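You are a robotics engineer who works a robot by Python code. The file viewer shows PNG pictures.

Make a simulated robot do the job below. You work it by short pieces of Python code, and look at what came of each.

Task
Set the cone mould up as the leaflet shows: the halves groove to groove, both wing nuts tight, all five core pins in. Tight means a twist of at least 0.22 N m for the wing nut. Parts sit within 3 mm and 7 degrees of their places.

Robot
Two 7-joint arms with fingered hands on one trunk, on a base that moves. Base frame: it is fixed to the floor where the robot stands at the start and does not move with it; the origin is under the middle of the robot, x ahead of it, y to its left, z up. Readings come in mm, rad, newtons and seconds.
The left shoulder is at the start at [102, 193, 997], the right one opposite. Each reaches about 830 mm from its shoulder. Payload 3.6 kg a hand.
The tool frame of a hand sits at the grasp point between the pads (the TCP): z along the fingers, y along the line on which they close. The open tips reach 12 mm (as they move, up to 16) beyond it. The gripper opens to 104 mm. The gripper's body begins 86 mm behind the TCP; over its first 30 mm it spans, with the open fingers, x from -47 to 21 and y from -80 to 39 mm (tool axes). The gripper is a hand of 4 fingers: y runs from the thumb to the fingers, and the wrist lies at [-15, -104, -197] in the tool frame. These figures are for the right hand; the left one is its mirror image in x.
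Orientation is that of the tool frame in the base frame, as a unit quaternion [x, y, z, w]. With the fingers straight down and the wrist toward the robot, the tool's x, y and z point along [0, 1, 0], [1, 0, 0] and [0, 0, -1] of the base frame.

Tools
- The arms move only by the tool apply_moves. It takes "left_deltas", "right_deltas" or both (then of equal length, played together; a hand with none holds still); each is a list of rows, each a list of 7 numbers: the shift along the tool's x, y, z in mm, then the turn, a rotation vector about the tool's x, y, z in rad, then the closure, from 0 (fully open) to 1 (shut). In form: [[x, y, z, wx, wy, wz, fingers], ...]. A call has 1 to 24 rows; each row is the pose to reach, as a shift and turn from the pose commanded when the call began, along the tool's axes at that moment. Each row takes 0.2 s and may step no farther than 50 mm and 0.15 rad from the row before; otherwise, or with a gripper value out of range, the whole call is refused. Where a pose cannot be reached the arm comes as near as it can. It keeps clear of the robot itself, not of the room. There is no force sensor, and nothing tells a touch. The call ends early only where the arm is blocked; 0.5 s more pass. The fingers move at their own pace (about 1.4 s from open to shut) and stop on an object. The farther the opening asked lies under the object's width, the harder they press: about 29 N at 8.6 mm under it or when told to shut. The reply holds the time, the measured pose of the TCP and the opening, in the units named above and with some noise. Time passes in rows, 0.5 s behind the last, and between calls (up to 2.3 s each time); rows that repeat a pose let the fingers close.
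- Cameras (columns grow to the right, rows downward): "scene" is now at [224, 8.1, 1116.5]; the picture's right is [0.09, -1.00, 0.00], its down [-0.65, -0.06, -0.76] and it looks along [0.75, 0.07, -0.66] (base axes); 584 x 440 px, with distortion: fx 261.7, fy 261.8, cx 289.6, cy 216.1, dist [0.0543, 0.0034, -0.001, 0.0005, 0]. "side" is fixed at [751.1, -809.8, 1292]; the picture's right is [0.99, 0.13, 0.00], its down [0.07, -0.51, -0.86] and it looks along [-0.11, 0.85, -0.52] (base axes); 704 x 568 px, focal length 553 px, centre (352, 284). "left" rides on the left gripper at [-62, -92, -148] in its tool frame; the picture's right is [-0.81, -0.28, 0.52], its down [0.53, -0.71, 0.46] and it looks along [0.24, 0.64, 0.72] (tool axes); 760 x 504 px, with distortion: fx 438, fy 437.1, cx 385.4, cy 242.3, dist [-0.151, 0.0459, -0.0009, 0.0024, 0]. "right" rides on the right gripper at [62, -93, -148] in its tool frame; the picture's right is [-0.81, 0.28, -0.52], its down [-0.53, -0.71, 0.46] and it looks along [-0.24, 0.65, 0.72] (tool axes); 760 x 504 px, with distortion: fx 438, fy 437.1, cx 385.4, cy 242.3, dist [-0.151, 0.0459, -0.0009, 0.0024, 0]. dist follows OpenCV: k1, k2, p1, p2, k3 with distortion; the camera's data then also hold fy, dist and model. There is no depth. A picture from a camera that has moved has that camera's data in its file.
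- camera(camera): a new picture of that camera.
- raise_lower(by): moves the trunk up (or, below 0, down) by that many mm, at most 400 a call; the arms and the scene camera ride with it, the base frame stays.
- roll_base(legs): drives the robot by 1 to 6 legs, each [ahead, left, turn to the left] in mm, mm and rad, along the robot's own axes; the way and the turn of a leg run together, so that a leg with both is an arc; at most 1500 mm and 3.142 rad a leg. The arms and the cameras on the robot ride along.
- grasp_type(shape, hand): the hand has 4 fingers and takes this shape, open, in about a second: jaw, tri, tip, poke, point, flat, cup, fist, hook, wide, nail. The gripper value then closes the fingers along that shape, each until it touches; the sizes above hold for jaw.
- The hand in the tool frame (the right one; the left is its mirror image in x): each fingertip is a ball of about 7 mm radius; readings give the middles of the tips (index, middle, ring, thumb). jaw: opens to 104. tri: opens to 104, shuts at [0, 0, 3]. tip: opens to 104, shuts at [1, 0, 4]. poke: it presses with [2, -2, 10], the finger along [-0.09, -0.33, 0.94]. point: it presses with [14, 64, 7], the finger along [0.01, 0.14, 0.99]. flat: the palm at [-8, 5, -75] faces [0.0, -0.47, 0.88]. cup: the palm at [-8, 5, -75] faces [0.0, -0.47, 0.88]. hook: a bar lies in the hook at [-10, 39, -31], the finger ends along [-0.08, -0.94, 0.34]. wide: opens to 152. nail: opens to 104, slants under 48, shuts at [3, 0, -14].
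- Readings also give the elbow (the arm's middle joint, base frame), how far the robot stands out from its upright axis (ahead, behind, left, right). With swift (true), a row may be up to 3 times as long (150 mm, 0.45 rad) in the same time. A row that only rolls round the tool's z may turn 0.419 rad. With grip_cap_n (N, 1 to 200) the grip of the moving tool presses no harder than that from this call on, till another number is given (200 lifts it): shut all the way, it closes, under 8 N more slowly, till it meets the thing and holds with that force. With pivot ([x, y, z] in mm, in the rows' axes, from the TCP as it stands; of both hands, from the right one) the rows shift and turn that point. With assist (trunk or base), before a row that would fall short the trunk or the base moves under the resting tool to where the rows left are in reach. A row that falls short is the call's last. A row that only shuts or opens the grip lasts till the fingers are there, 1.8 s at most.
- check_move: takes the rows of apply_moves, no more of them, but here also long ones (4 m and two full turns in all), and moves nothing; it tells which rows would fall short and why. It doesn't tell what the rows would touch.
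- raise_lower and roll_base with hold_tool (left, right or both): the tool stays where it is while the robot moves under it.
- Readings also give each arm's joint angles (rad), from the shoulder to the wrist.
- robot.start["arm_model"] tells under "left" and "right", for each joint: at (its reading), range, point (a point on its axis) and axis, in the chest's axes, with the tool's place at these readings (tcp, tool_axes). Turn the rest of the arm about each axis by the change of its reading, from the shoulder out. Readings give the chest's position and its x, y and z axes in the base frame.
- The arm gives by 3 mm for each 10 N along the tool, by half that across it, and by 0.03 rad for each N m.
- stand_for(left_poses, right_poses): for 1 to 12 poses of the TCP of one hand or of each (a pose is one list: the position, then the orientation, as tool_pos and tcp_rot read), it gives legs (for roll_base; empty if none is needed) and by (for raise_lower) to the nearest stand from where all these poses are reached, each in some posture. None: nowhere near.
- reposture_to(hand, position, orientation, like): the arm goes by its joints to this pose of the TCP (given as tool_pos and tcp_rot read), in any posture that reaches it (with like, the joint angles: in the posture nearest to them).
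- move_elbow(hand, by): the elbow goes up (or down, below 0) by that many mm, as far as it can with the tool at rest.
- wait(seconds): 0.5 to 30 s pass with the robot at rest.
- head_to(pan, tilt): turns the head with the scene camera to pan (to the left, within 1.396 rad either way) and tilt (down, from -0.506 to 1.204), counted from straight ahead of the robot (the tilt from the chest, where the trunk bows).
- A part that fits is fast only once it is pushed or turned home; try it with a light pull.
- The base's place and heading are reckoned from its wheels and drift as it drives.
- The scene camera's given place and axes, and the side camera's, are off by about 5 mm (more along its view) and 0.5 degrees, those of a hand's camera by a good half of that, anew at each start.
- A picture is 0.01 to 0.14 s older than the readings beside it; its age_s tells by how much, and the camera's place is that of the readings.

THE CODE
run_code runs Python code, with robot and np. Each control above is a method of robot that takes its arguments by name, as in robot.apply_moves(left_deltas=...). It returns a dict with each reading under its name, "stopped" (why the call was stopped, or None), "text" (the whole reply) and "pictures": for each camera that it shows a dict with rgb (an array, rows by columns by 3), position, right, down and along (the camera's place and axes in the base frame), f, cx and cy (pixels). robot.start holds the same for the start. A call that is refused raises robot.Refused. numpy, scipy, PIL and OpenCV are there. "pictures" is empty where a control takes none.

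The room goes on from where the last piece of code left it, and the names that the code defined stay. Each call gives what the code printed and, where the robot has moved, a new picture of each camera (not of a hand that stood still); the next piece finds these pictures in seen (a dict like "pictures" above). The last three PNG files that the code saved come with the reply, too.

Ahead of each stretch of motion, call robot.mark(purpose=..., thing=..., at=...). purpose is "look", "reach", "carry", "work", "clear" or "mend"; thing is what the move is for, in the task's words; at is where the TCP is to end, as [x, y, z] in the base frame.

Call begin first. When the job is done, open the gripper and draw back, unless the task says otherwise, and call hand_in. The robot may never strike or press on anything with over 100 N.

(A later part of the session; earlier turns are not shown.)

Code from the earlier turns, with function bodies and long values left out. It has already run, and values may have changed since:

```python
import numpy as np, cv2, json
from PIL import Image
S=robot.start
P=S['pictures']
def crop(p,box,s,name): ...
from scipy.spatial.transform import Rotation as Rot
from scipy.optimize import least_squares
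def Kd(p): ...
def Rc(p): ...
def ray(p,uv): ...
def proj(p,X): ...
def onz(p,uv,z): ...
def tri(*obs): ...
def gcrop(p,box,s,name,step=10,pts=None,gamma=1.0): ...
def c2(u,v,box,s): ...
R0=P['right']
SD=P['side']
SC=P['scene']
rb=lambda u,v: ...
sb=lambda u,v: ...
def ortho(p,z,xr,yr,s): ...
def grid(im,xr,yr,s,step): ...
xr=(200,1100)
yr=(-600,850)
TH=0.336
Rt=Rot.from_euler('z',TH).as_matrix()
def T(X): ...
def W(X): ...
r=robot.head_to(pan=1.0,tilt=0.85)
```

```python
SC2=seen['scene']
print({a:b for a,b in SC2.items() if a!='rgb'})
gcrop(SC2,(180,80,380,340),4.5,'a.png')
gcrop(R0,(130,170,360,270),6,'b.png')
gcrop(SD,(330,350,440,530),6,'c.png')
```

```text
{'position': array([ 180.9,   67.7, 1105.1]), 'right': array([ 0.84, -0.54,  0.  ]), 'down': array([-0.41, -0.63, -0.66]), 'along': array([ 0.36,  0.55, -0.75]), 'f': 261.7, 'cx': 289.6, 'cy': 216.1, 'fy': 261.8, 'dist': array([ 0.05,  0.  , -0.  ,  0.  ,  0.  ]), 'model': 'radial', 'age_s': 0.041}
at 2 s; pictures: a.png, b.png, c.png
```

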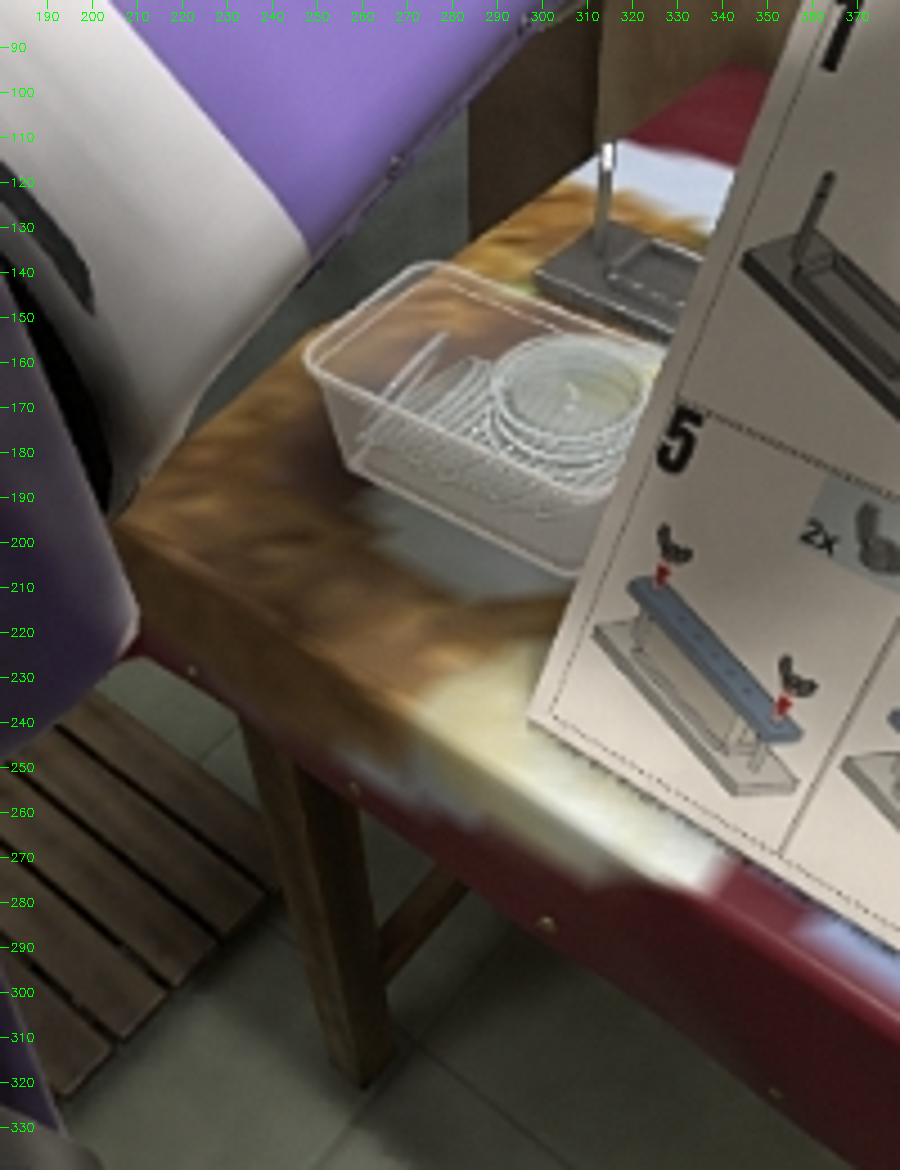

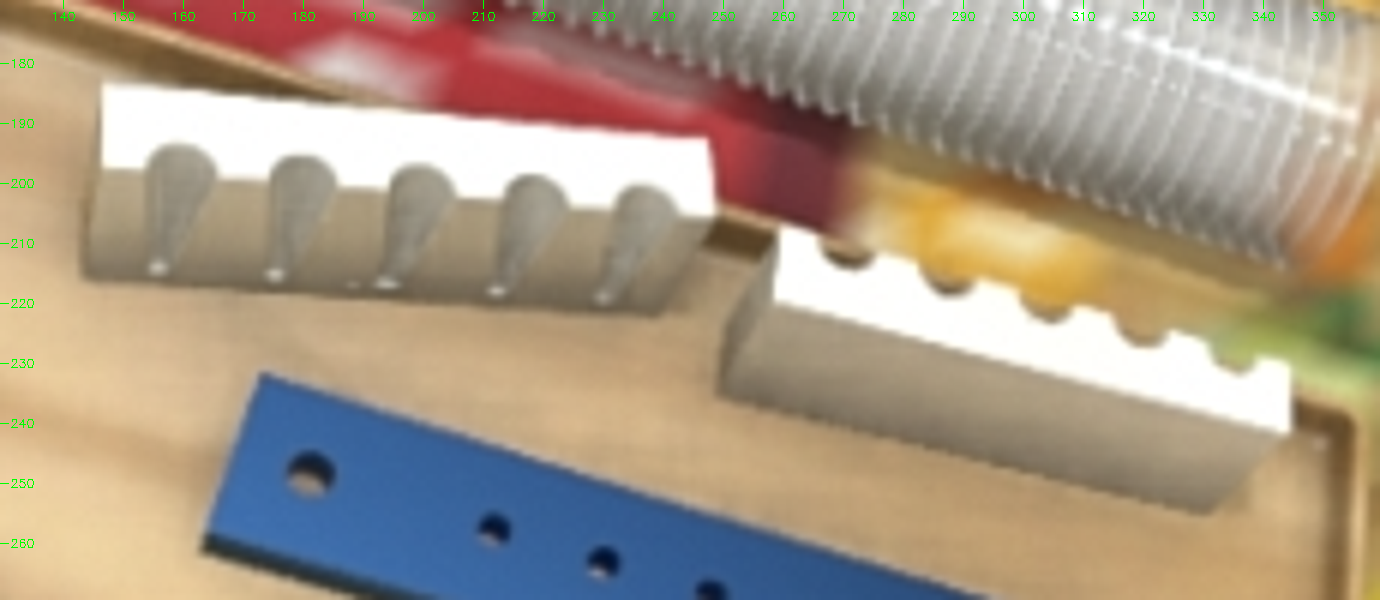

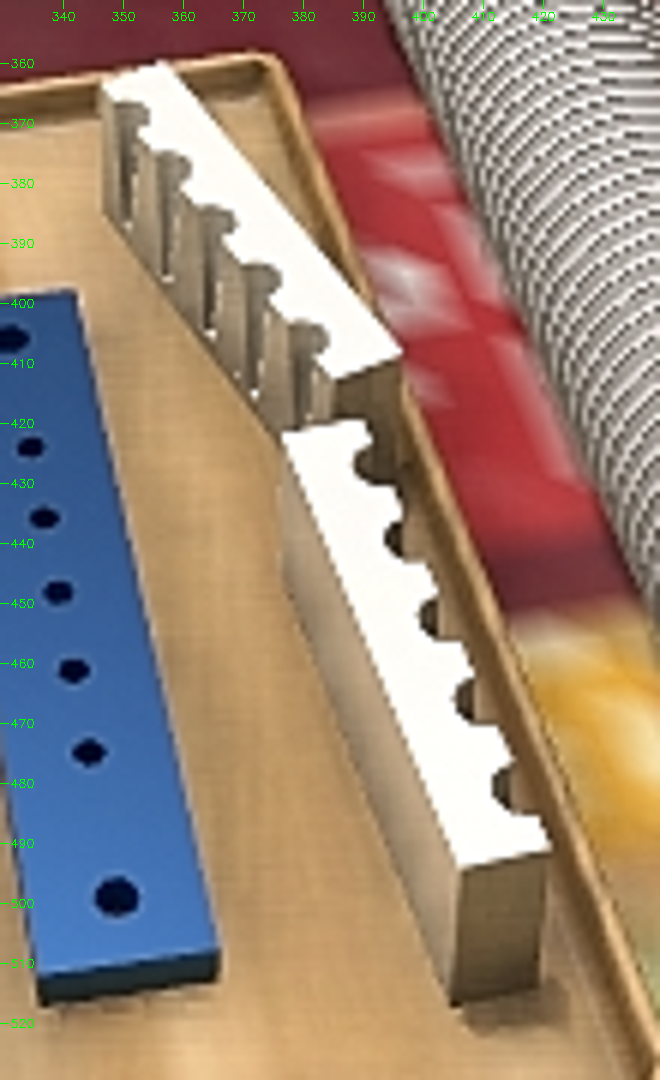

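```python
obs={
'A_bl':[(146.5,183.2),(356.5,359.7),(389.2,204.6)],
'A_br':[(247.5,192.5),(396.6,408.3),(427.8,189.3)],
'A_fr':[(248.8,205.3),(384.8,412.6),(433.3,194.2)],
'A_fl':[(146.2,197.2),(346.3,362.7),(395.7,210.3)],
'A_flb':[(143,216),(346.7,385),(390.3,224)],
'B_fl':[(258.3,219.3),(376.3,421.5),(444.4,197.2)],
'B_bl':[(259.5,207),(390,419.3),(438.7,191.8)],
'B_fr':[(344.3,241.7),(405.5,494),(489.4,187.2)],
'B_br':[(344.3,230),(421.2,490.8),(483,183)],
'B_frb':[(331.3,255.3),(404.5,517.3),(480,201.8)],
'hL':[(181.2,248.3),(331.2,405.8),(422.2,227.8)],
'h1':[(211.8,257.7),(334.5,424),(438,225.3)],
'h2':[(230,263.1),(336.8,435.7),(447.8,223.9)],
'h3':[rb(833,476),(339.1,448.1),(457.5,222.5)],
'h4':[rb(903,497),(341.7,461.1),(467,221.2)],
'h5':[rb(971,518),(344.3,474.8),(476.8,219.7)],
'hR':[rb(1077,548),(348.8,498.8),(492.3,217.4)],
'P_bl':[(172.8,231.4),(342.2,397.5),(410.5,223.3)],
'P_br':[rb(1127,512),(365.8,507.5),(492.2,211.5)],
'P_fr':[rb(1112,608),(335.5,512),None],
'P_frb':[rb(1104,620),(335.8,517.5),None],
'P_fl':[(163,258),sb(308,783),(419.7,236)],
'n1':[rb(349,517),sb(240,758),(417.2,250.7)],
'n2':[rb(511,695),sb(180,830),(455.8,261.2)],
'n1wl':[rb(297,473),sb(242,727),(410.2,246.8)],
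'n1wr':[rb(404,531),None,(427.3,247.2)],
'n2wl':[rb(478,639),sb(194,797),(448,254.8)],
'n2wr':[rb(553,724),None,(467.6,260.3)],
'p1':[rb(846,611),sb(235,858),(494.3,226.8)],
'p2':[rb(945,634),sb(242,901),(507.7,224.3)],
'p3':[rb(1040,656),sb(249,946),(521.2,221.9)],
'p4':[rb(1132,676),sb(256,995),(534.2,219.4)],
'p5':[rb(1220,695),sb(264,1047),(547,217)],
'blk_bl':[rb(793,570),sb(265,860),(476.2,228.8)],
'blk_fl':[rb(768,680),sb(203,869),(490,240.3)],
'blk_fr':[rb(1233,772),sb(232,1105),(555.3,227.3)],
'blk_frb':[rb(1180,805),sb(238,1165),(542,242)],
}
def adj(p,d):
    q=dict(p);R=Rot.from_rotvec(d[3:6]).as_matrix()@Rc(p)
    q['position']=np.array(p['position'])+d[:3];q['right'],q['down'],q['along']=R.T;return q
cams=[R0,SD,SC];names=list(obs)
X0=np.array([tri(*[(c,o) for c,o in zip(cams,obs[n]) if o is not None])[0] for n in names])
def res(x):
    cs=[adj(c,x[6*i:6*i+6]) for i,c in enumerate(cams)];X=x[18:].reshape(-1,3);r=[]
    for i,c in enumerate(cs):
        uv=proj(c,X)
        for j,n in enumerate(names):
            if obs[n][i] is not None: r+=list((uv[j]-obs[n][i])/0.4)
    for i,s in enumerate([.5,1,1]): r+=list(x[6*i:6*i+3]/(4*s))+list(x[6*i+3:6*i+6]/(.006*s))
    return np.array(r)
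sol=least_squares(res,np.r_[np.zeros(18),X0.ravel()],loss='soft_l1')
print(sol.cost,sol.x[:18].reshape(3,6)*[1,1,1,1000,1000,1000])
G=dict(zip(names,sol.x[18:].reshape(-1,3)))
for n in names: print(n,G[n],T(G[n]))
d=lambda a,b:round(np.linalg.norm(G[a]-G[b]),1)
print('A',d('A_bl','A_br'),d('A_fl','A_fr'),d('A_bl','A_fl'),d('A_br','A_fr'),d('A_fl','A_flb'))
print('B',d('B_bl','B_br'),d('B_fl','B_fr'),d('B_bl','B_fl'),d('B_br','B_fr'),d('B_fr','B_frb'))
print('P',d('hL','hR'),d('h1','h5'),d('P_bl','P_br'),d('P_br','P_fr'),d('P_fr','P_frb'),'pins',d('p1','p5'),'nut',d('n1wl','n1wr'),d('n2wl','n2wr'))
R0a,SDa,SCa=[adj(c,sol.x[6*i:6*i+6]) for i,c in enumerate(cams)]
for n,uv,z in [('pallet',(241,278),30),('pallet',(192,325),30),('leg',(260,321),0),('tubfl',(257,184),713),('tub fr',(306,207),713),('tub top fl',(247,160),775),('tub top bl',(275,137),775),('tablecorner',(205,196),713),('base fl',(298.5,140),723),('stud foot',(313,136),723),('leaflet BL',(297,240),715)]: print(n,T(onz(SC2,uv,z)))
for n,a,b in [('stud',(338.7,177.7),(314.7,111)),('TL',(294,123),(372,46)),('tub',(254,188),(247,160))]:
    X,e=tri((SDa,a),(SC2,b));print(n,T(X),e)
```

```text
28.34384858742071 [[ 1.43 -1.31  0.38 -1.1  -1.76  2.39]
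 [-3.54  0.92 -0.97  8.51  1.25 -2.02]
 [-2.31  7.09 -0.57 -2.17  6.51 -3.75]]
A_bl [ 668.25 -154.45  769.5 ] [ 579.96 -366.14  769.5 ]
A_br [ 734.46 -249.74  768.25] [ 611.05 -477.94  768.25]
A_fr [ 719.63 -259.14  767.12] [ 593.95 -481.92  767.12]
A_fl [ 653.41 -164.37  769.03] [ 562.68 -370.62  769.03]
A_flb [ 654.49 -164.49  727.02] [ 563.65 -371.08  727.02]
B_fl [ 709.69 -277.92  767.67] [ 578.37 -496.38  767.67]
B_bl [ 726.88 -271.17  767.51] [ 596.82 -495.67  767.51]
B_fr [ 753.21 -385.5   766.96] [ 583.98 -612.29  766.96]
B_br [ 770.41 -378.95  766.9 ] [ 602.38 -611.78  766.9 ]
B_frb [ 753.82 -385.59  725.98] [ 584.53 -612.58  725.98]
hL [ 640.19 -223.05  736.28] [ 530.85 -421.66  736.28]
h1 [ 650.64 -257.35  735.89] [ 529.41 -457.48  735.89]
h2 [ 657.07 -278.33  735.86] [ 528.56 -479.41  735.86]
h3 [ 663.4  -299.36  735.7 ] [ 527.6  -501.35  735.7 ]
h4 [ 669.89 -320.4   735.46] [ 526.8  -523.35  735.46]
h5 [ 676.16 -341.6   735.51] [ 525.72 -545.44  735.51]
hR [ 686.63 -375.7   735.34] [ 524.36 -581.08  735.34]
P_bl [ 653.21 -203.57  735.75] [ 549.57 -407.56  735.75]
P_br [ 707.98 -385.11  735.22] [ 541.42 -597.01  735.22]
P_fr [ 674.04 -394.62  734.1 ] [ 506.24 -594.8   734.1 ]
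P_frb [ 674.29 -395.59  725.45] [ 506.15 -595.79  725.45]
P_fl [ 619.01 -213.17  734.23] [ 514.11 -405.35  734.23]
n1 [ 576.77 -196.8   734.32] [ 479.63 -375.96  734.32]
n2 [ 557.54 -257.69  734.49] [ 441.4  -427.11  734.49]
n1wl [ 575.84 -181.36  744.35] [ 483.84 -361.08  744.35]
n1wr [ 577.45 -211.89  744.86] [ 475.3  -390.44  744.86]
n2wl [ 562.42 -243.2   744.94] [ 450.79 -415.04  744.94]
n2wr [ 552.97 -271.21  744.8 ] [ 432.63 -438.36  744.8 ]
p1 [ 604.74 -319.74  781.91] [ 465.5  -501.25  781.91]
p2 [ 613.88 -345.61  781.53] [ 465.6  -528.69  781.53]
p3 [ 622.71 -371.39  781.57] [ 465.44 -555.93  781.57]
p4 [ 631.77 -397.28  781.5 ] [ 465.45 -583.37  781.5 ]
p5 [ 640.81 -422.97  781.48] [ 465.52 -610.61  781.48]
blk_bl [ 615.4  -302.78  764.9 ] [ 481.16 -488.76  764.9 ]
blk_fl [ 585.35 -312.19  764.41] [ 449.69 -487.73  764.41]
blk_fr [ 630.38 -440.16  765.38] [ 450.   -623.39  765.38]
blk_frb [ 630.98 -441.13  726.78] [ 450.25 -624.5   726.78]
A 116.0 115.6 17.9 17.6 42.0
B 116.2 116.0 18.5 18.4 41.0
P 159.6 88.0 189.6 35.3 8.7 pins 109.4 nut 30.6 29.6
pallet [508.4  528.86  30.  ]
pallet [246.15 536.13  30.  ]
leg [427.29 342.53   0.  ]
tubfl [494.18 331.75 713.  ]
tub fr [504.33 204.72 713.  ]
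tub top fl [487.98 345.83 775.  ]
tub top bl [588.38 355.16 775.  ]
tablecorner [398.03 392.4  713.  ]
base fl [677.48 353.6  723.  ]
stud foot [715.7  334.56 723.  ]
leaflet BL [425.04 168.28 715.  ]
stud [680.3  312.84 810.44] [1.03 1.03]
TL [558.31 158.65 991.74] [0.09 0.09]
tub [467.44 322.54 796.05] [1.38 1.38]
at 2 s; pictures: none, as the robot has not moved
```

```python
print({k:v for k,v in r.items() if k not in('text','pictures')})
AM=S['arm_model']
def fk(q,hand='left'):
    m=AM[hand];Rm=np.eye(3);t=np.zeros(3);pts=[]
    for i in range(7):
        a=np.array(m['axis'][i]);a=a/np.linalg.norm(a);p=np.array(m['point'][i])
        pts.append(Rm@p+t)
        Ri=Rot.from_rotvec(a*(q[i]-m['at'][i])).as_matrix()
        t=t+Rm@(p-Ri@p);Rm=Rm@Ri
    return Rm@np.array(m['tcp'])+t,Rm@np.array(m['tool_axes']).T,np.array(pts)
def Rtool(psi):  # table frame, fingers down, psi=0 wrist toward the robot
    return Rot.from_euler('z',psi).as_matrix()@np.array([[0,1,0],[1,0,0],[0,0,-1.]]).T
lo,hi=np.array(AM['left']['range']).T
def chest(u,v,h,cx=85.8,cz=1009.6,bow=0.6644):
    Rz=Rot.from_euler('z',h).as_matrix()
    return np.array([u,v,0])+Rz@[cx,0,cz],Rz@Rot.from_euler('y',bow).as_matrix()
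def ik(C,p,Rw,q0,w=2.):
    c,Rch=C
    def f(q):
        t,Rm,pts=fk(q)
        return np.r_[c+Rch@t-p,200*Rot.from_matrix(Rch@Rm@Rw.T).as_rotvec(),w*0.1*(q-q0)]
    s=least_squares(f,np.clip(q0,lo+.011,hi-.011),bounds=(lo+.01,hi-.01),max_nfev=60)
    t,Rm,pts=fk(s.x)
    return s.x,np.linalg.norm(s.fun[:6]),c+pts@Rch.T
q0=np.array(AM['left']['at'])
for name,st,poses in [('T',(0,-300,-TH),[((587,-424,757),.27),((590,-554,760),.05),((528,-501,735),-.04),((465,-610,775),0),((465,-501,775),-.5),((480,-376,735),-.3)]),
                      ('M',(80,130,-TH),[((694,260,770),0),((685,168,800),-1.0),((685,168,800),-1.8),((685,168,800),-2.6),((685,168,800),-3.0),((685,328,800),.5),((685,328,800),-1.5),((685,328,800),-2.6)])]:
    q=q0
    for p,psi in poses:
        q,e,pts=ik(chest(*st),np.array(p),Rtool(psi),q)
        print(name,p,psi,round(e,1),q,'elbow',pts[3].round(),'wrist',pts[5].round())
for uv in [(584,335),(560,315),(530,300)]: print('curtain foot',T(onz(SC,uv,0)))
for uv in [(520,400),(575,425),(480,385)]: print('curtain foot',T(onz(R0,uv,0)))
```

```text
{'stopped': None, 'time': 1.6, 'left_tool_pos': [545.4, 123.6, 1018.5], 'left_tcp_rot': [0.708, 0.707, 0.0, -0.001], 'left_opening': 103.7, 'left_shape': 'jaw', 'left_fingertips': [[-5.7, 57.8, 2.8], [11.2, 59.1, 3.7], [28.0, 60.0, -0.5], [0.0, -58.5, 1.5]], 'left_joint angles': [2.269, 0.585, -0.848, 1.854, 1.141, -2.011, 0.984], 'left_elbow': [373.7, 346.6, 1023.6], 'right_tool_pos': [488.4, -352.9, 1057.8], 'right_tcp_rot': [0.707, 0.707, 0.0, 0.001], 'right_opening': 103.3, 'right_shape': 'jaw', 'right_fingertips': [[5.7, 57.1, 2.8], [-11.2, 59.1, 4.0], [-27.9, 58.8, -1.3], [-0.3, -59.8, 1.4]], 'right_joint angles': [0.653, 2.059, 0.489, 1.794, 1.908, -1.279, 0.442], 'right_elbow': [128.8, -461.9, 1152.5], 'trunk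 travel left (down, up)': [-225.0, 311.0], 'robot x, y, heading': [0.7, 0.6, -0.002], 'stands out': [622.0, 294.0, 422.0, 537.0], 'chest position': [85.8, 0.0, 1009.6], 'chest axes': [[0.7872, 0.0, -0.6166], [0.0, 1.0, 0.0], [0.6166, 0.0, 0.7872]], 'head pan, tilt': [1.0, 0.852]}
T (587, -424, 757) 0.27 0.0 [ 1.84  0.39 -1.2   1.73  0.56 -1.94  1.63] elbow [ 454. -156.  891.] wrist [ 482. -437.  954.]
T (590, -554, 760) 0.05 0.0 [ 1.94  0.06 -1.28  1.31  0.56 -1.71  1.45] elbow [ 441. -261.  915.] wrist [ 485. -544.  957.]
T (528, -501, 735) -0.04 0.0 [ 1.83  0.26 -1.31  1.76  0.54 -1.82  1.55] elbow [ 447. -198.  883.] wrist [ 424. -482.  932.]
T (465, -610, 775) 0 0.0 [ 1.99 -0.13 -1.38  1.45  0.64 -1.9   1.7 ] elbow [ 418. -315.  927.] wrist [ 361. -595.  972.]
T (465, -501, 775) -0.5 0.0 [ 1.95  0.37 -1.37  2.05  0.73 -1.67  1.36] elbow [ 462. -165.  919.] wrist [ 380. -438.  972.]
T (480, -376, 735) -0.3 0.0 [ 1.83  0.74 -1.39  2.32  0.64 -1.67  1.49] elbow [440. -48. 904.] wrist [ 385. -331.  932.]
M (694, 260, 770) 0 0.0 [ 1.71  1.28 -1.07  2.09  0.86 -1.35  1.15] elbow [435. 519. 953.] wrist [590. 275. 967.]
M (685, 168, 800) -1.0 0.0 [ 1.74  1.12 -0.95  1.88  1.42 -1.15  0.01] elbow [466. 487. 938.] wrist [641. 264. 997.]
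M (685, 168, 800) -1.8 0.0 [ 1.78  0.92 -0.86  1.47  1.8  -1.52 -0.98] elbow [500. 435. 923.] wrist [723. 266. 997.]
M (685, 168, 800) -2.6 0.0 [ 2.03  0.68 -1.14  1.06  1.92 -1.93 -1.77] elbow [539. 360. 955.] wrist [782. 209. 997.]
M (685, 168, 800) -3.0 0.0 [ 2.23  0.59 -1.55  0.93  2.07 -2.   -2.2 ] elbow [549. 327. 996.] wrist [791. 168. 997.]
M (685, 328, 800) 0.5 181.8 [ 2.71  0.63 -2.56  2.47  0.92 -1.9  -2.99] elbow [ 526.  360. 1094.] wrist [443. 163. 898.]
M (685, 328, 800) -1.5 438.0 [ 2.63 -0.39 -2.56  2.5   1.23 -1.98 -2.99] elbow [ 450.   63. 1082.] wrist [294.  98. 841.]
M (685, 328, 800) -2.6 601.8 [ 2.68 -0.39 -2.56  2.5   1.02 -2.   -2.99] elbow [ 446.   65. 1097.] wrist [302.  95. 847.]
curtain foot [  456.37 -1360.39     0.  ]
curtain foot [  542.72 -1357.53     0.  ]
curtain foot [  626.7  -1304.29     0.  ]
curtain foot [  625.35 -1747.79     0.  ]
curtain foot [  542.66 -2065.52     0.  ]
curtain foot [  664.54 -1544.13     0.  ]
at 2 s; pictures: none, as the robot has not moved
```

```python
LOG=[]
def show(r,hand='left'):
    global cur
    cur=r;LOG.append({k:v for k,v in r.items() if k not in('text','pictures')})
    p=np.array(r[hand+'_tool_pos']);Rm=Rt.T@Rot.from_quat(r[hand+'_tcp_rot']).as_matrix()
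    e=Rot.from_matrix(Rm@Rtool(0).T).as_euler('xyz')
    b=r['robot x, y, heading']
    print('t',r['time'],'stop',r['stopped'],'T',T(p),'rpy',np.array2string(e,precision=3),'open',r[hand+'_opening'],'elb',T(r[hand+'_elbow']).round(),'q',np.array(r[hand+'_joint angles']),'base',T([b[0],b[1],0])[:2],b[2],'chest',r['chest position'])
robot.mark(purpose='reach',thing='first mould half',at=list(W((583,-413,757))))
r=robot.raise_lower(by=170);show(r);print(r['chest axes'],r['trunk travel left (down, up)'],r['stands out'])
r=robot.head_to(pan=0.25,tilt=0.85);show(r)
```

```text
t 4.3 stop None T [ 558.19  -62.54 1187.8 ] rpy [ 0.001 -0.007 -0.336] open 103.7 elb [ 442.  193. 1184.] q [ 2.08  0.52 -0.8   1.72  1.03 -2.    0.87] base [0.86 0.34] -0.002 chest [54.8, 0.5, 1170.2]
[[0.8771, 0.0, -0.4802], [0.0, 1.0, 0.0], [0.4802, 0.0, 0.8771]] [-395.0, 141.0] [622.0, 260.0, 405.0, 523.0]
t 5.8 stop None T [ 558.19  -62.54 1188.2 ] rpy [ 0.001 -0.004 -0.336] open 103.7 elb [ 440.  194. 1182.] q [ 2.08  0.51 -0.8   1.72  1.03 -2.    0.87] base [0.86 0.34] -0.002 chest [54.8, 0.5, 1170.2]
at 6 s; pictures: scene, right, left, side
```

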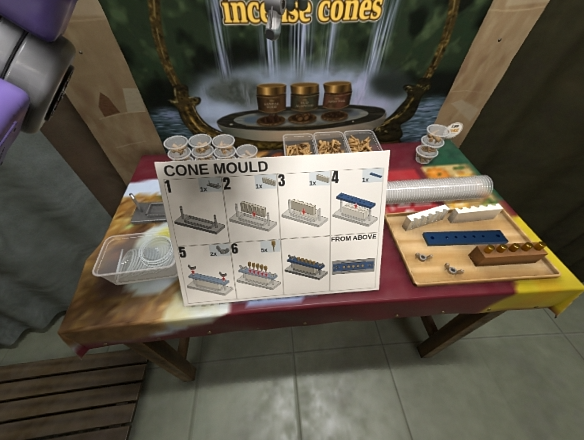

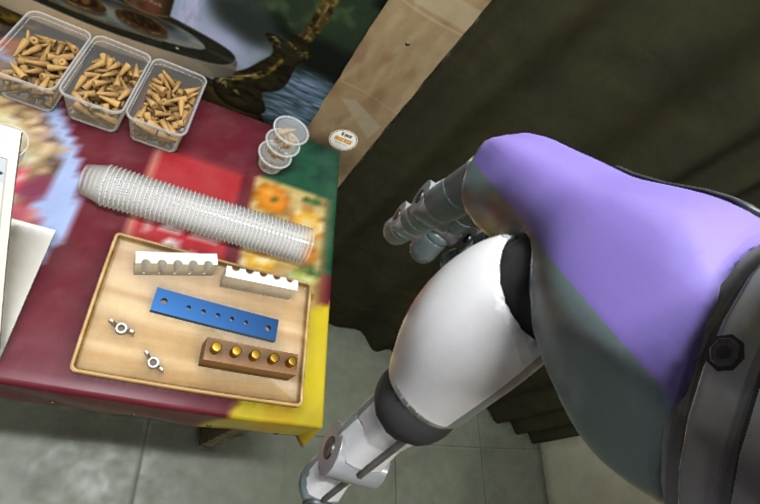

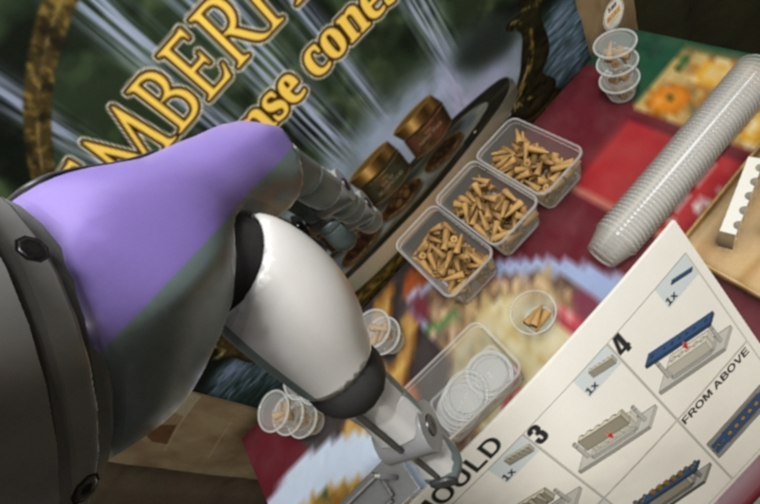

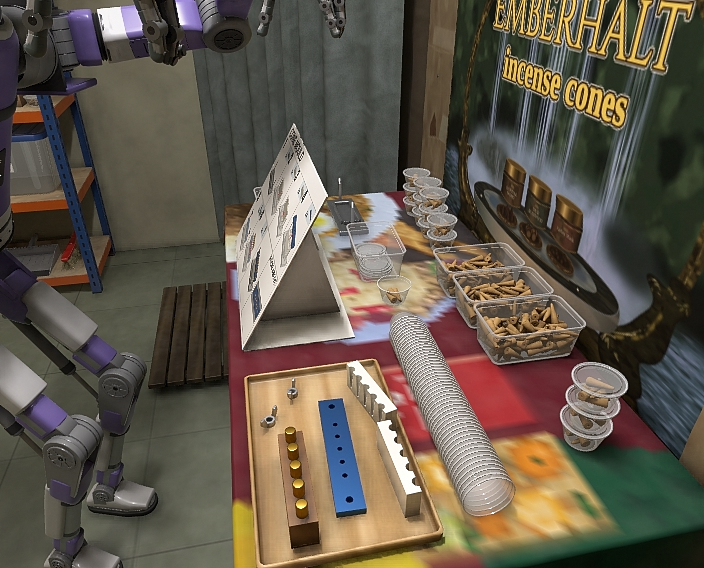

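```python
SC3,R1,L1=seen['scene'],seen['right'],seen['left']
vs=np.linspace(-262,162,44);ss=np.linspace(0,1,30)
LEAF=np.array([[420+139*s,v,718+274*s] for v in vs for s in ss]+[[592-72*s,v,718+200*s] for v in vs for s in ss[::2]])
def segd(a,b,Pts=LEAF):
    d=b-a;t=np.clip((Pts-a)@d/(d@d+1e-9),0,1);return np.linalg.norm(Pts-a-t[:,None]*d,axis=1).min()
def clear(p,Rw,pts):
    f=lambda x:p+Rw@np.array(x,float)
    return np.array([segd(pts[1],pts[3])-60,segd(pts[3],pts[5])-55,segd(pts[5],f([13,-20,-100]))-55,segd(f([-62,-92,-148]),f([-20,-80,-150]))-22]).round()
CH=dict(cx=54.8,cz=1170.2,bow=0.501)
qs=np.array(cur['left_joint angles'])
def test(st,poses):
    for p,psi in poses:
        q=qs;p=np.array(p,float)
        for a in (0.3,0.6,1): q,e,pts=ik(chest(*st,**CH),p,Rtool(psi*a),q)
        print(st,p,psi,'err',round(e,1),q,'elbow',pts[3].round(),'clr',clear(p,Rtool(psi),pts))
test((90,-340,-TH),[((587,-424,757),.27),((590,-554,760),.05),((590,-554,760),-1.52),((528,-501,735),-.04),((465,-610,775),0),((465,-501,775),-.5),((480,-376,735),-.3),((441,-427,735),-.66),((441,-427,735),.9)])
test((140,140,-TH),[((694,260,770),0),((685,248,770),-1.57),((685,168,800),-0.9),((685,168,800),-1.8),((685,168,800),-2.6),((685,168,800),-3.0),((685,328,800),.5),((685,328,800),-1.5),((685,328,800),-2.6),((685,204,800),-.5)])
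gcrop(SC3,(80,150,200,300),7,'a.png')
gcrop(L1,(300,400,480,504),7,'b.png')
```

```text
(90, -340, -0.336) [ 587. -424.  757.] 0.27 err 0.0 [ 1.26  0.44 -1.26  1.8   0.21 -1.78  1.73] elbow [ 455. -149.  954.] clr [ 16.  11. 101. 181.]
(90, -340, -0.336) [ 590. -554.  760.] 0.05 err 0.0 [ 1.41  0.12 -1.36  1.43  0.26 -1.61  1.61] elbow [ 462. -256.  974.] clr [ 18.  22. 226. 294.]
(90, -340, -0.336) [ 590. -554.  760.] -1.52 err 0.0 [ 1.57  0.39 -1.45  1.35  1.31 -0.77 -0.3 ] elbow [ 501. -184. 1019.] clr [  4. -28. 139. 181.]
(90, -340, -0.336) [ 528. -501.  735.] -0.04 err 0.0 [ 1.28  0.3  -1.43  1.76  0.17 -1.66  1.66] elbow [ 450. -194.  946.] clr [ 17.  22. 169. 239.]
(90, -340, -0.336) [ 465. -610.  775.] 0 err 0.0 [ 1.39 -0.09 -1.5   1.52  0.25 -1.83  1.79] elbow [ 431. -314.  968.] clr [ 56.  61. 284. 367.]
(90, -340, -0.336) [ 465. -501.  775.] -0.5 err 0.0 [ 1.36  0.42 -1.54  2.08  0.24 -1.56  1.43] elbow [ 468. -162.  968.] clr [ 10.  15. 163. 229.]
(90, -340, -0.336) [ 480. -376.  735.] -0.3 err 0.0 [ 1.15  0.77 -1.49  2.23  0.06 -1.49  1.53] elbow [428. -47. 967.] clr [ 46.  51.  41. 123.]
(90, -340, -0.336) [ 441. -427.  735.] -0.66 err 0.0 [ 1.27  0.68 -1.64  2.22  0.09 -1.34  1.36] elbow [448. -76. 972.] clr [ 30.  35.  90. 159.]
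(90, -340, -0.336) [ 441. -427.  735.] 0.9 err 1.8 [ 1.59  0.17 -1.86  1.81  0.92 -2.    2.99] elbow [ 487. -247. 1007.] clr [ 11.  16. 126. 233.]
(140, 140, -0.336) [694. 260. 770.] 0 err 0.0 [ 1.16  1.14 -1.15  2.    0.42 -1.15  1.39] elbow [ 460.  521. 1046.] clr [273.  64.  64.  58.]
(140, 140, -0.336) [685. 248. 770.] -1.57 err 0.0 [ 1.21  1.1  -1.02  1.53  1.81 -0.96 -1.12] elbow [ 471.  511. 1047.] clr [266. 183. 130. 178.]
(140, 140, -0.336) [685. 168. 800.] -0.9 err 0.0 [ 1.32  1.08 -1.17  1.9   0.98 -0.79  0.3 ] elbow [ 484.  502. 1052.] clr [260.  67.  64.  33.]
(140, 140, -0.336) [685. 168. 800.] -1.8 err 0.0 [ 1.33  0.89 -0.99  1.49  1.71 -1.18 -1.12] elbow [ 507.  457. 1028.] clr [226. 132. 112. 124.]
(140, 140, -0.336) [685. 168. 800.] -2.6 err 0.0 [ 1.5   0.62 -1.04  1.09  1.7  -1.72 -1.88] elbow [ 546.  373. 1029.] clr [153. 112. 117. 178.]
(140, 140, -0.336) [685. 168. 800.] -3.0 err 0.0 [ 1.62  0.52 -1.22  0.96  1.69 -1.85 -2.23] elbow [ 561.  337. 1046.] clr [123.  91. 115. 188.]
(140, 140, -0.336) [685. 328. 800.] 0.5 err 0.0 [ 1.28  1.24 -1.23  2.08  0.5  -1.44  1.81] elbow [ 457.  537. 1078.] clr [282.  77.  77.  88.]
(140, 140, -0.336) [685. 328. 800.] -1.5 err 0.0 [ 1.31  1.32 -1.16  1.54  2.05 -0.93 -1.27] elbow [ 447.  550. 1098.] clr [289. 247. 191. 241.]
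(140, 140, -0.336) [685. 328. 800.] -2.6 err 0.0 [ 1.55  0.97 -1.25  1.11  1.9  -1.71 -2.17] elbow [ 519.  467. 1069.] clr [237. 220. 183. 271.]
(140, 140, -0.336) [685. 204. 800.] -0.5 err 0.0 [ 1.25  1.14 -1.15  2.02  0.65 -0.94  0.88] elbow [ 469.  518. 1056.] clr [271.  58.  57.  24.]
at 6 s; pictures: a.png, b.png
```

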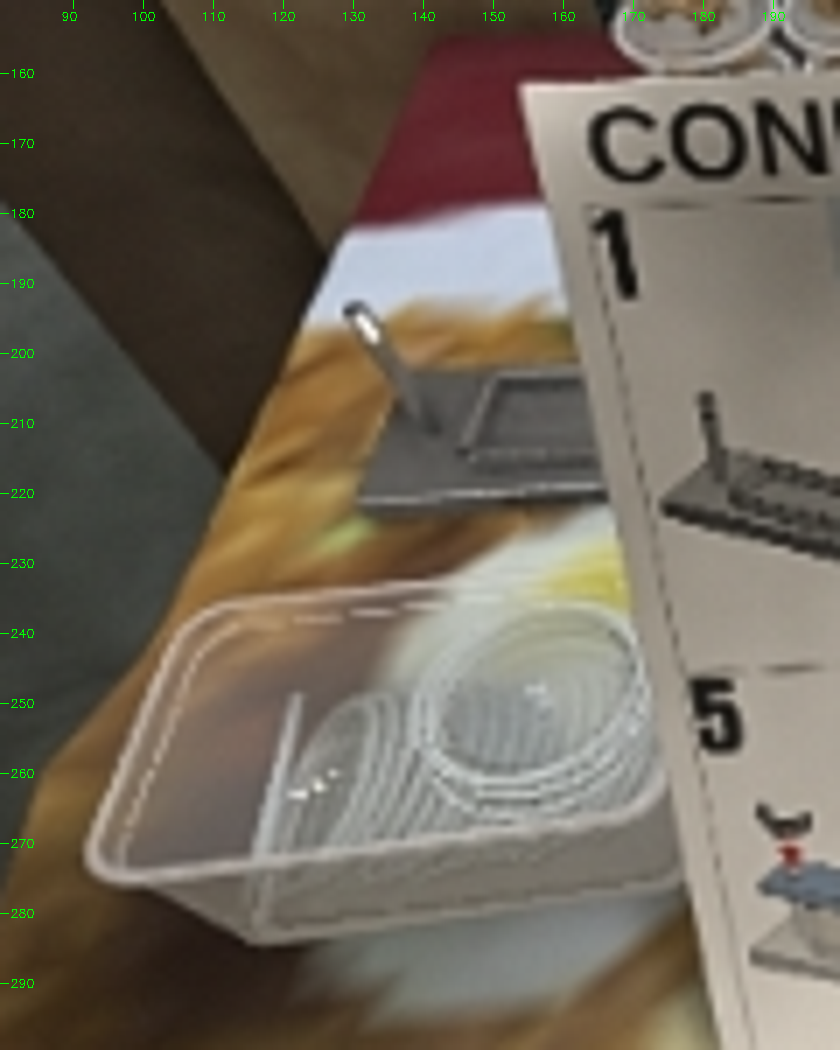

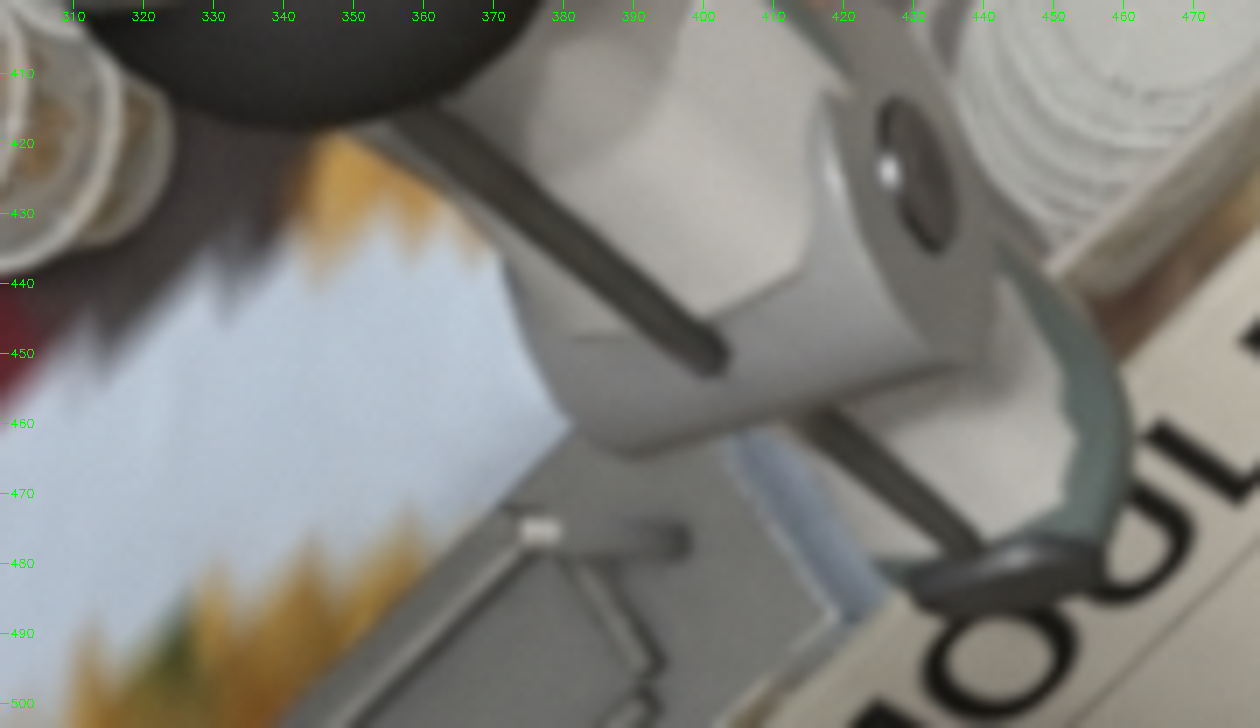

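```python
def drive(u,v,h=0.0):
    x,y,a=cur['robot x, y, heading'];t=W((u,v,0))[:2]-[x,y]
    c,s=np.cos(a),np.sin(a)
    r=robot.roll_base(legs=[[float(c*t[0]+s*t[1]),float(-s*t[0]+c*t[1]),float(h-a) if abs(h-a)>0.02 else 0.0]]);show(r);sync();return r
def meas(r=None):
    r=r or cur
    return T(r['left_tool_pos']),Rt.T@Rot.from_quat(r['left_tcp_rot']).as_matrix()
CMD={}
def sync(): CMD['p'],CMD['R']=meas()
GRIP={'g':0.0}
def rows_for(way,vmax=45.,wmax=0.14):
    # way: list of (p,R,g[,n]) in table frame
    p0,R0_=CMD['p'],CMD['R'];pa,Ra,ga=p0,R0_,GRIP['g'];rows=[]
    for w in way:
        p,Rm,g=np.array(w[0],float),w[1],w[2]
        if g is None:g=ga
        rv=Rot.from_matrix(Ra.T@Rm).as_rotvec()
        n=max(1,int(np.ceil(np.linalg.norm(p-pa)/vmax)),int(np.ceil(np.linalg.norm(rv)/wmax)),w[3] if len(w)>3 else 1)
        for i in range(1,n+1):
            s=i/n;pi=pa+(p-pa)*s;Ri=Ra@Rot.from_rotvec(rv*s).as_matrix()
            rows.append([*map(float,R0_.T@(pi-p0)),*map(float,Rot.from_matrix(R0_.T@Ri).as_rotvec()),float(np.clip(ga+(g-ga)*s,0,1))])
        pa,Ra,ga=p,Rm,g
    return rows,pa,Ra,ga
def go(way,check=False,vmax=45.,wmax=0.14,**kw):
    rows,p,Rm,g=rows_for(way,vmax,wmax)
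    if check:
        print(len(rows),robot.check_move(left_deltas=rows)['text']);return
    r=robot.apply_moves(left_deltas=rows,**kw);show(r)
    CMD['p'],CMD['R']=p,Rm;GRIP['g']=g
    pm,Rmm=meas();print('  meas-cmd',pm-p,np.array2string(Rot.from_matrix(Rmm@Rm.T).as_rotvec(),precision=4))
    if r['stopped']: print(r['text'])
    return r
def tcam(p):
    q=dict(p)
    for k in('position','right','down','along'):q[k]=T(p[k])
    return q
PICS={}
def snap(name,cam='left'):
    r=robot.camera(camera=cam);p=tcam(r['pictures'][cam])
    rr=r if 'left_tool_pos' in r else cur
    p['tcp'],p['R']=meas(rr);p['tips']=rr['left_fingertips'];PICS[name]=p;return p
r=drive(0,-420)
p=snap('t0');print(p['position'],p['R'].T@(p['position']-p['tcp']))
```

```text
t 9.9 stop None T [ 555.86 -485.63 1189.1 ] rpy [ 0.001 -0.001 -0.339] open 103.7 elb [ 439. -230. 1184.] q [ 2.08  0.52 -0.8   1.72  1.04 -2.01  0.87] base [  -2.97 -421.6 ] -0.007 chest [192.8, -397.8, 1169.8]
[ 446.91 -514.95 1335.8 ] [ -63.66  -92.81 -146.92]
at 10 s; pictures: scene, right, left, side
```

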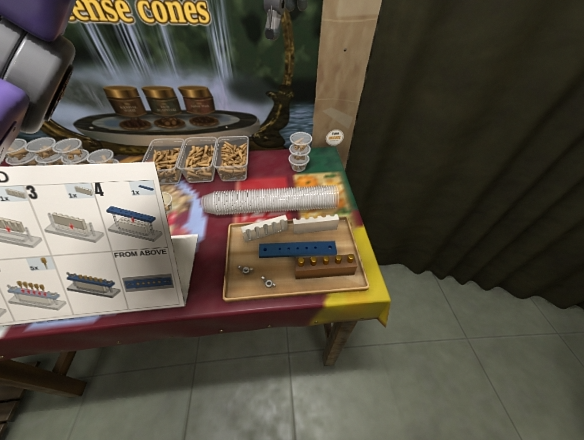

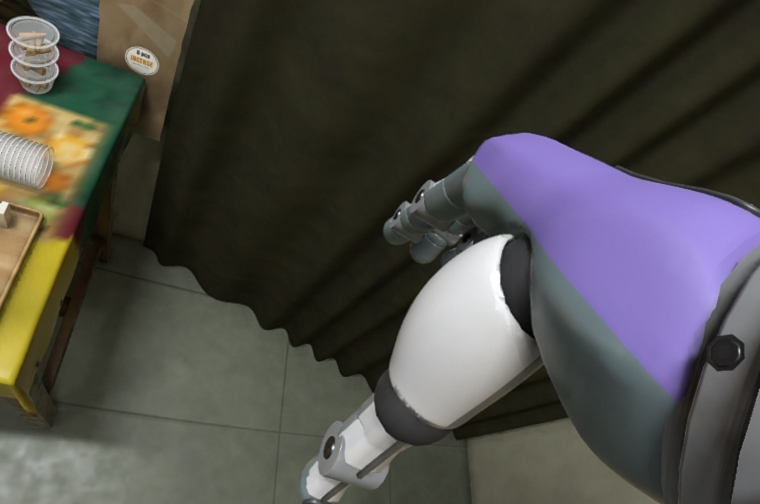

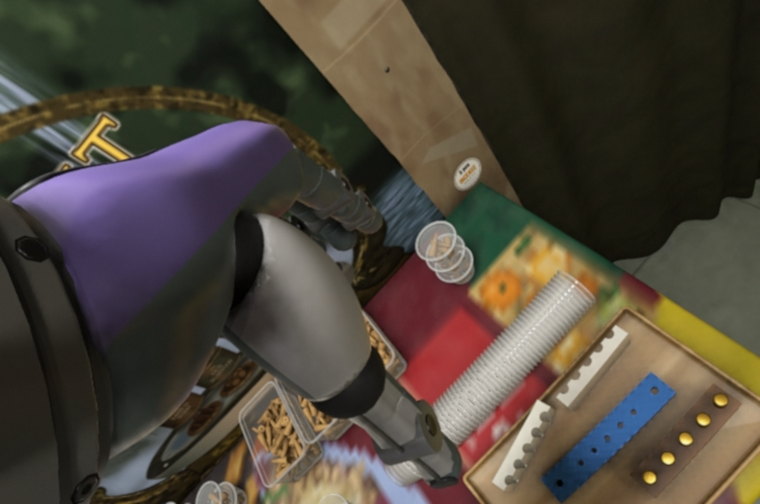

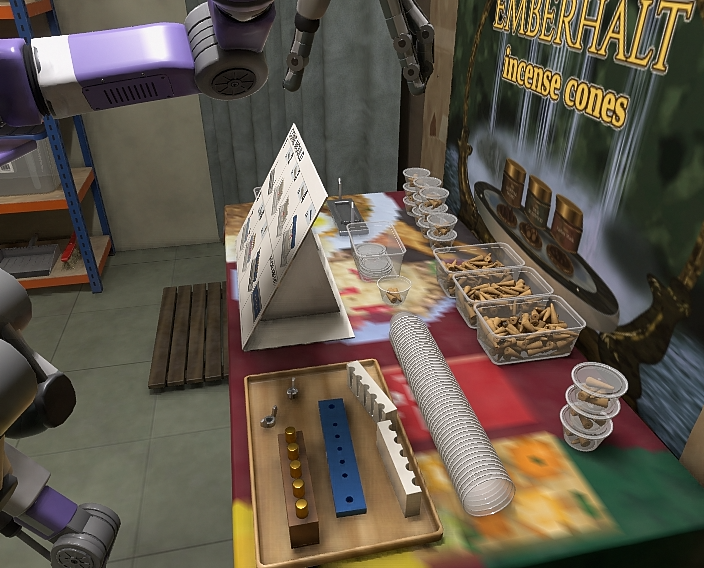

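```python
robot.mark(purpose='reach',thing='first mould half',at=list(W((583,-413,757))))
r=go([((572,-445,960),Rtool(0.05),0.3)])
p=snap('t1');print(p['R'].T@(p['position']-p['tcp']))
r=go([((583,-413,830),Rtool(0.271),0.58)])
p=snap('t2');print(p['R'].T@(p['position']-p['tcp']),p['tips'])
GT={n:T(G[n]) for n in G}
for k,f in [('t1','a.png'),('t2','b.png')]:
    gcrop(PICS[k],(380,150,760,504),3.5,f,step=20,pts=proj(PICS[k],list(GT.values())))
```

```text
t 11.6 stop None T [ 571.4  -442.65  959.4 ] rpy [ 0.001 -0.002  0.051] open 81.2 elb [ 417. -155. 1106.] q [ 1.81  0.78 -1.26  1.99  0.79 -1.71  1.44] base [  -3.04 -421.78] -0.007 chest [191.8, -400.1, 1170.4]
  meas-cmd [-0.6   2.35 -0.6 ] [ 0.0012 -0.0016  0.001 ]
[ -63.81  -93.43 -147.03]
t 13.0 stop None T [ 582.58 -414.89  826.2 ] rpy [-0.002  0.004  0.272] open 42.0 elb [ 398. -148. 1048.] q [ 1.57  0.77 -1.36  1.85  0.55 -1.58  1.67] base [  -3.04 -421.78] -0.007 chest [191.7, -400.2, 1170.4]
  meas-cmd [-0.42 -1.89 -3.8 ] [-0.0027  0.0029  0.0007]
[ -63.78  -92.94 -149.55] [[-5.6, 25.3, 3.4], [11.4, 29.7, 3.9], [26.3, 28.9, 0.4], [0.2, -25.6, 1.5]]
at 13 s; pictures: scene, left, side, a.png, b.png
```

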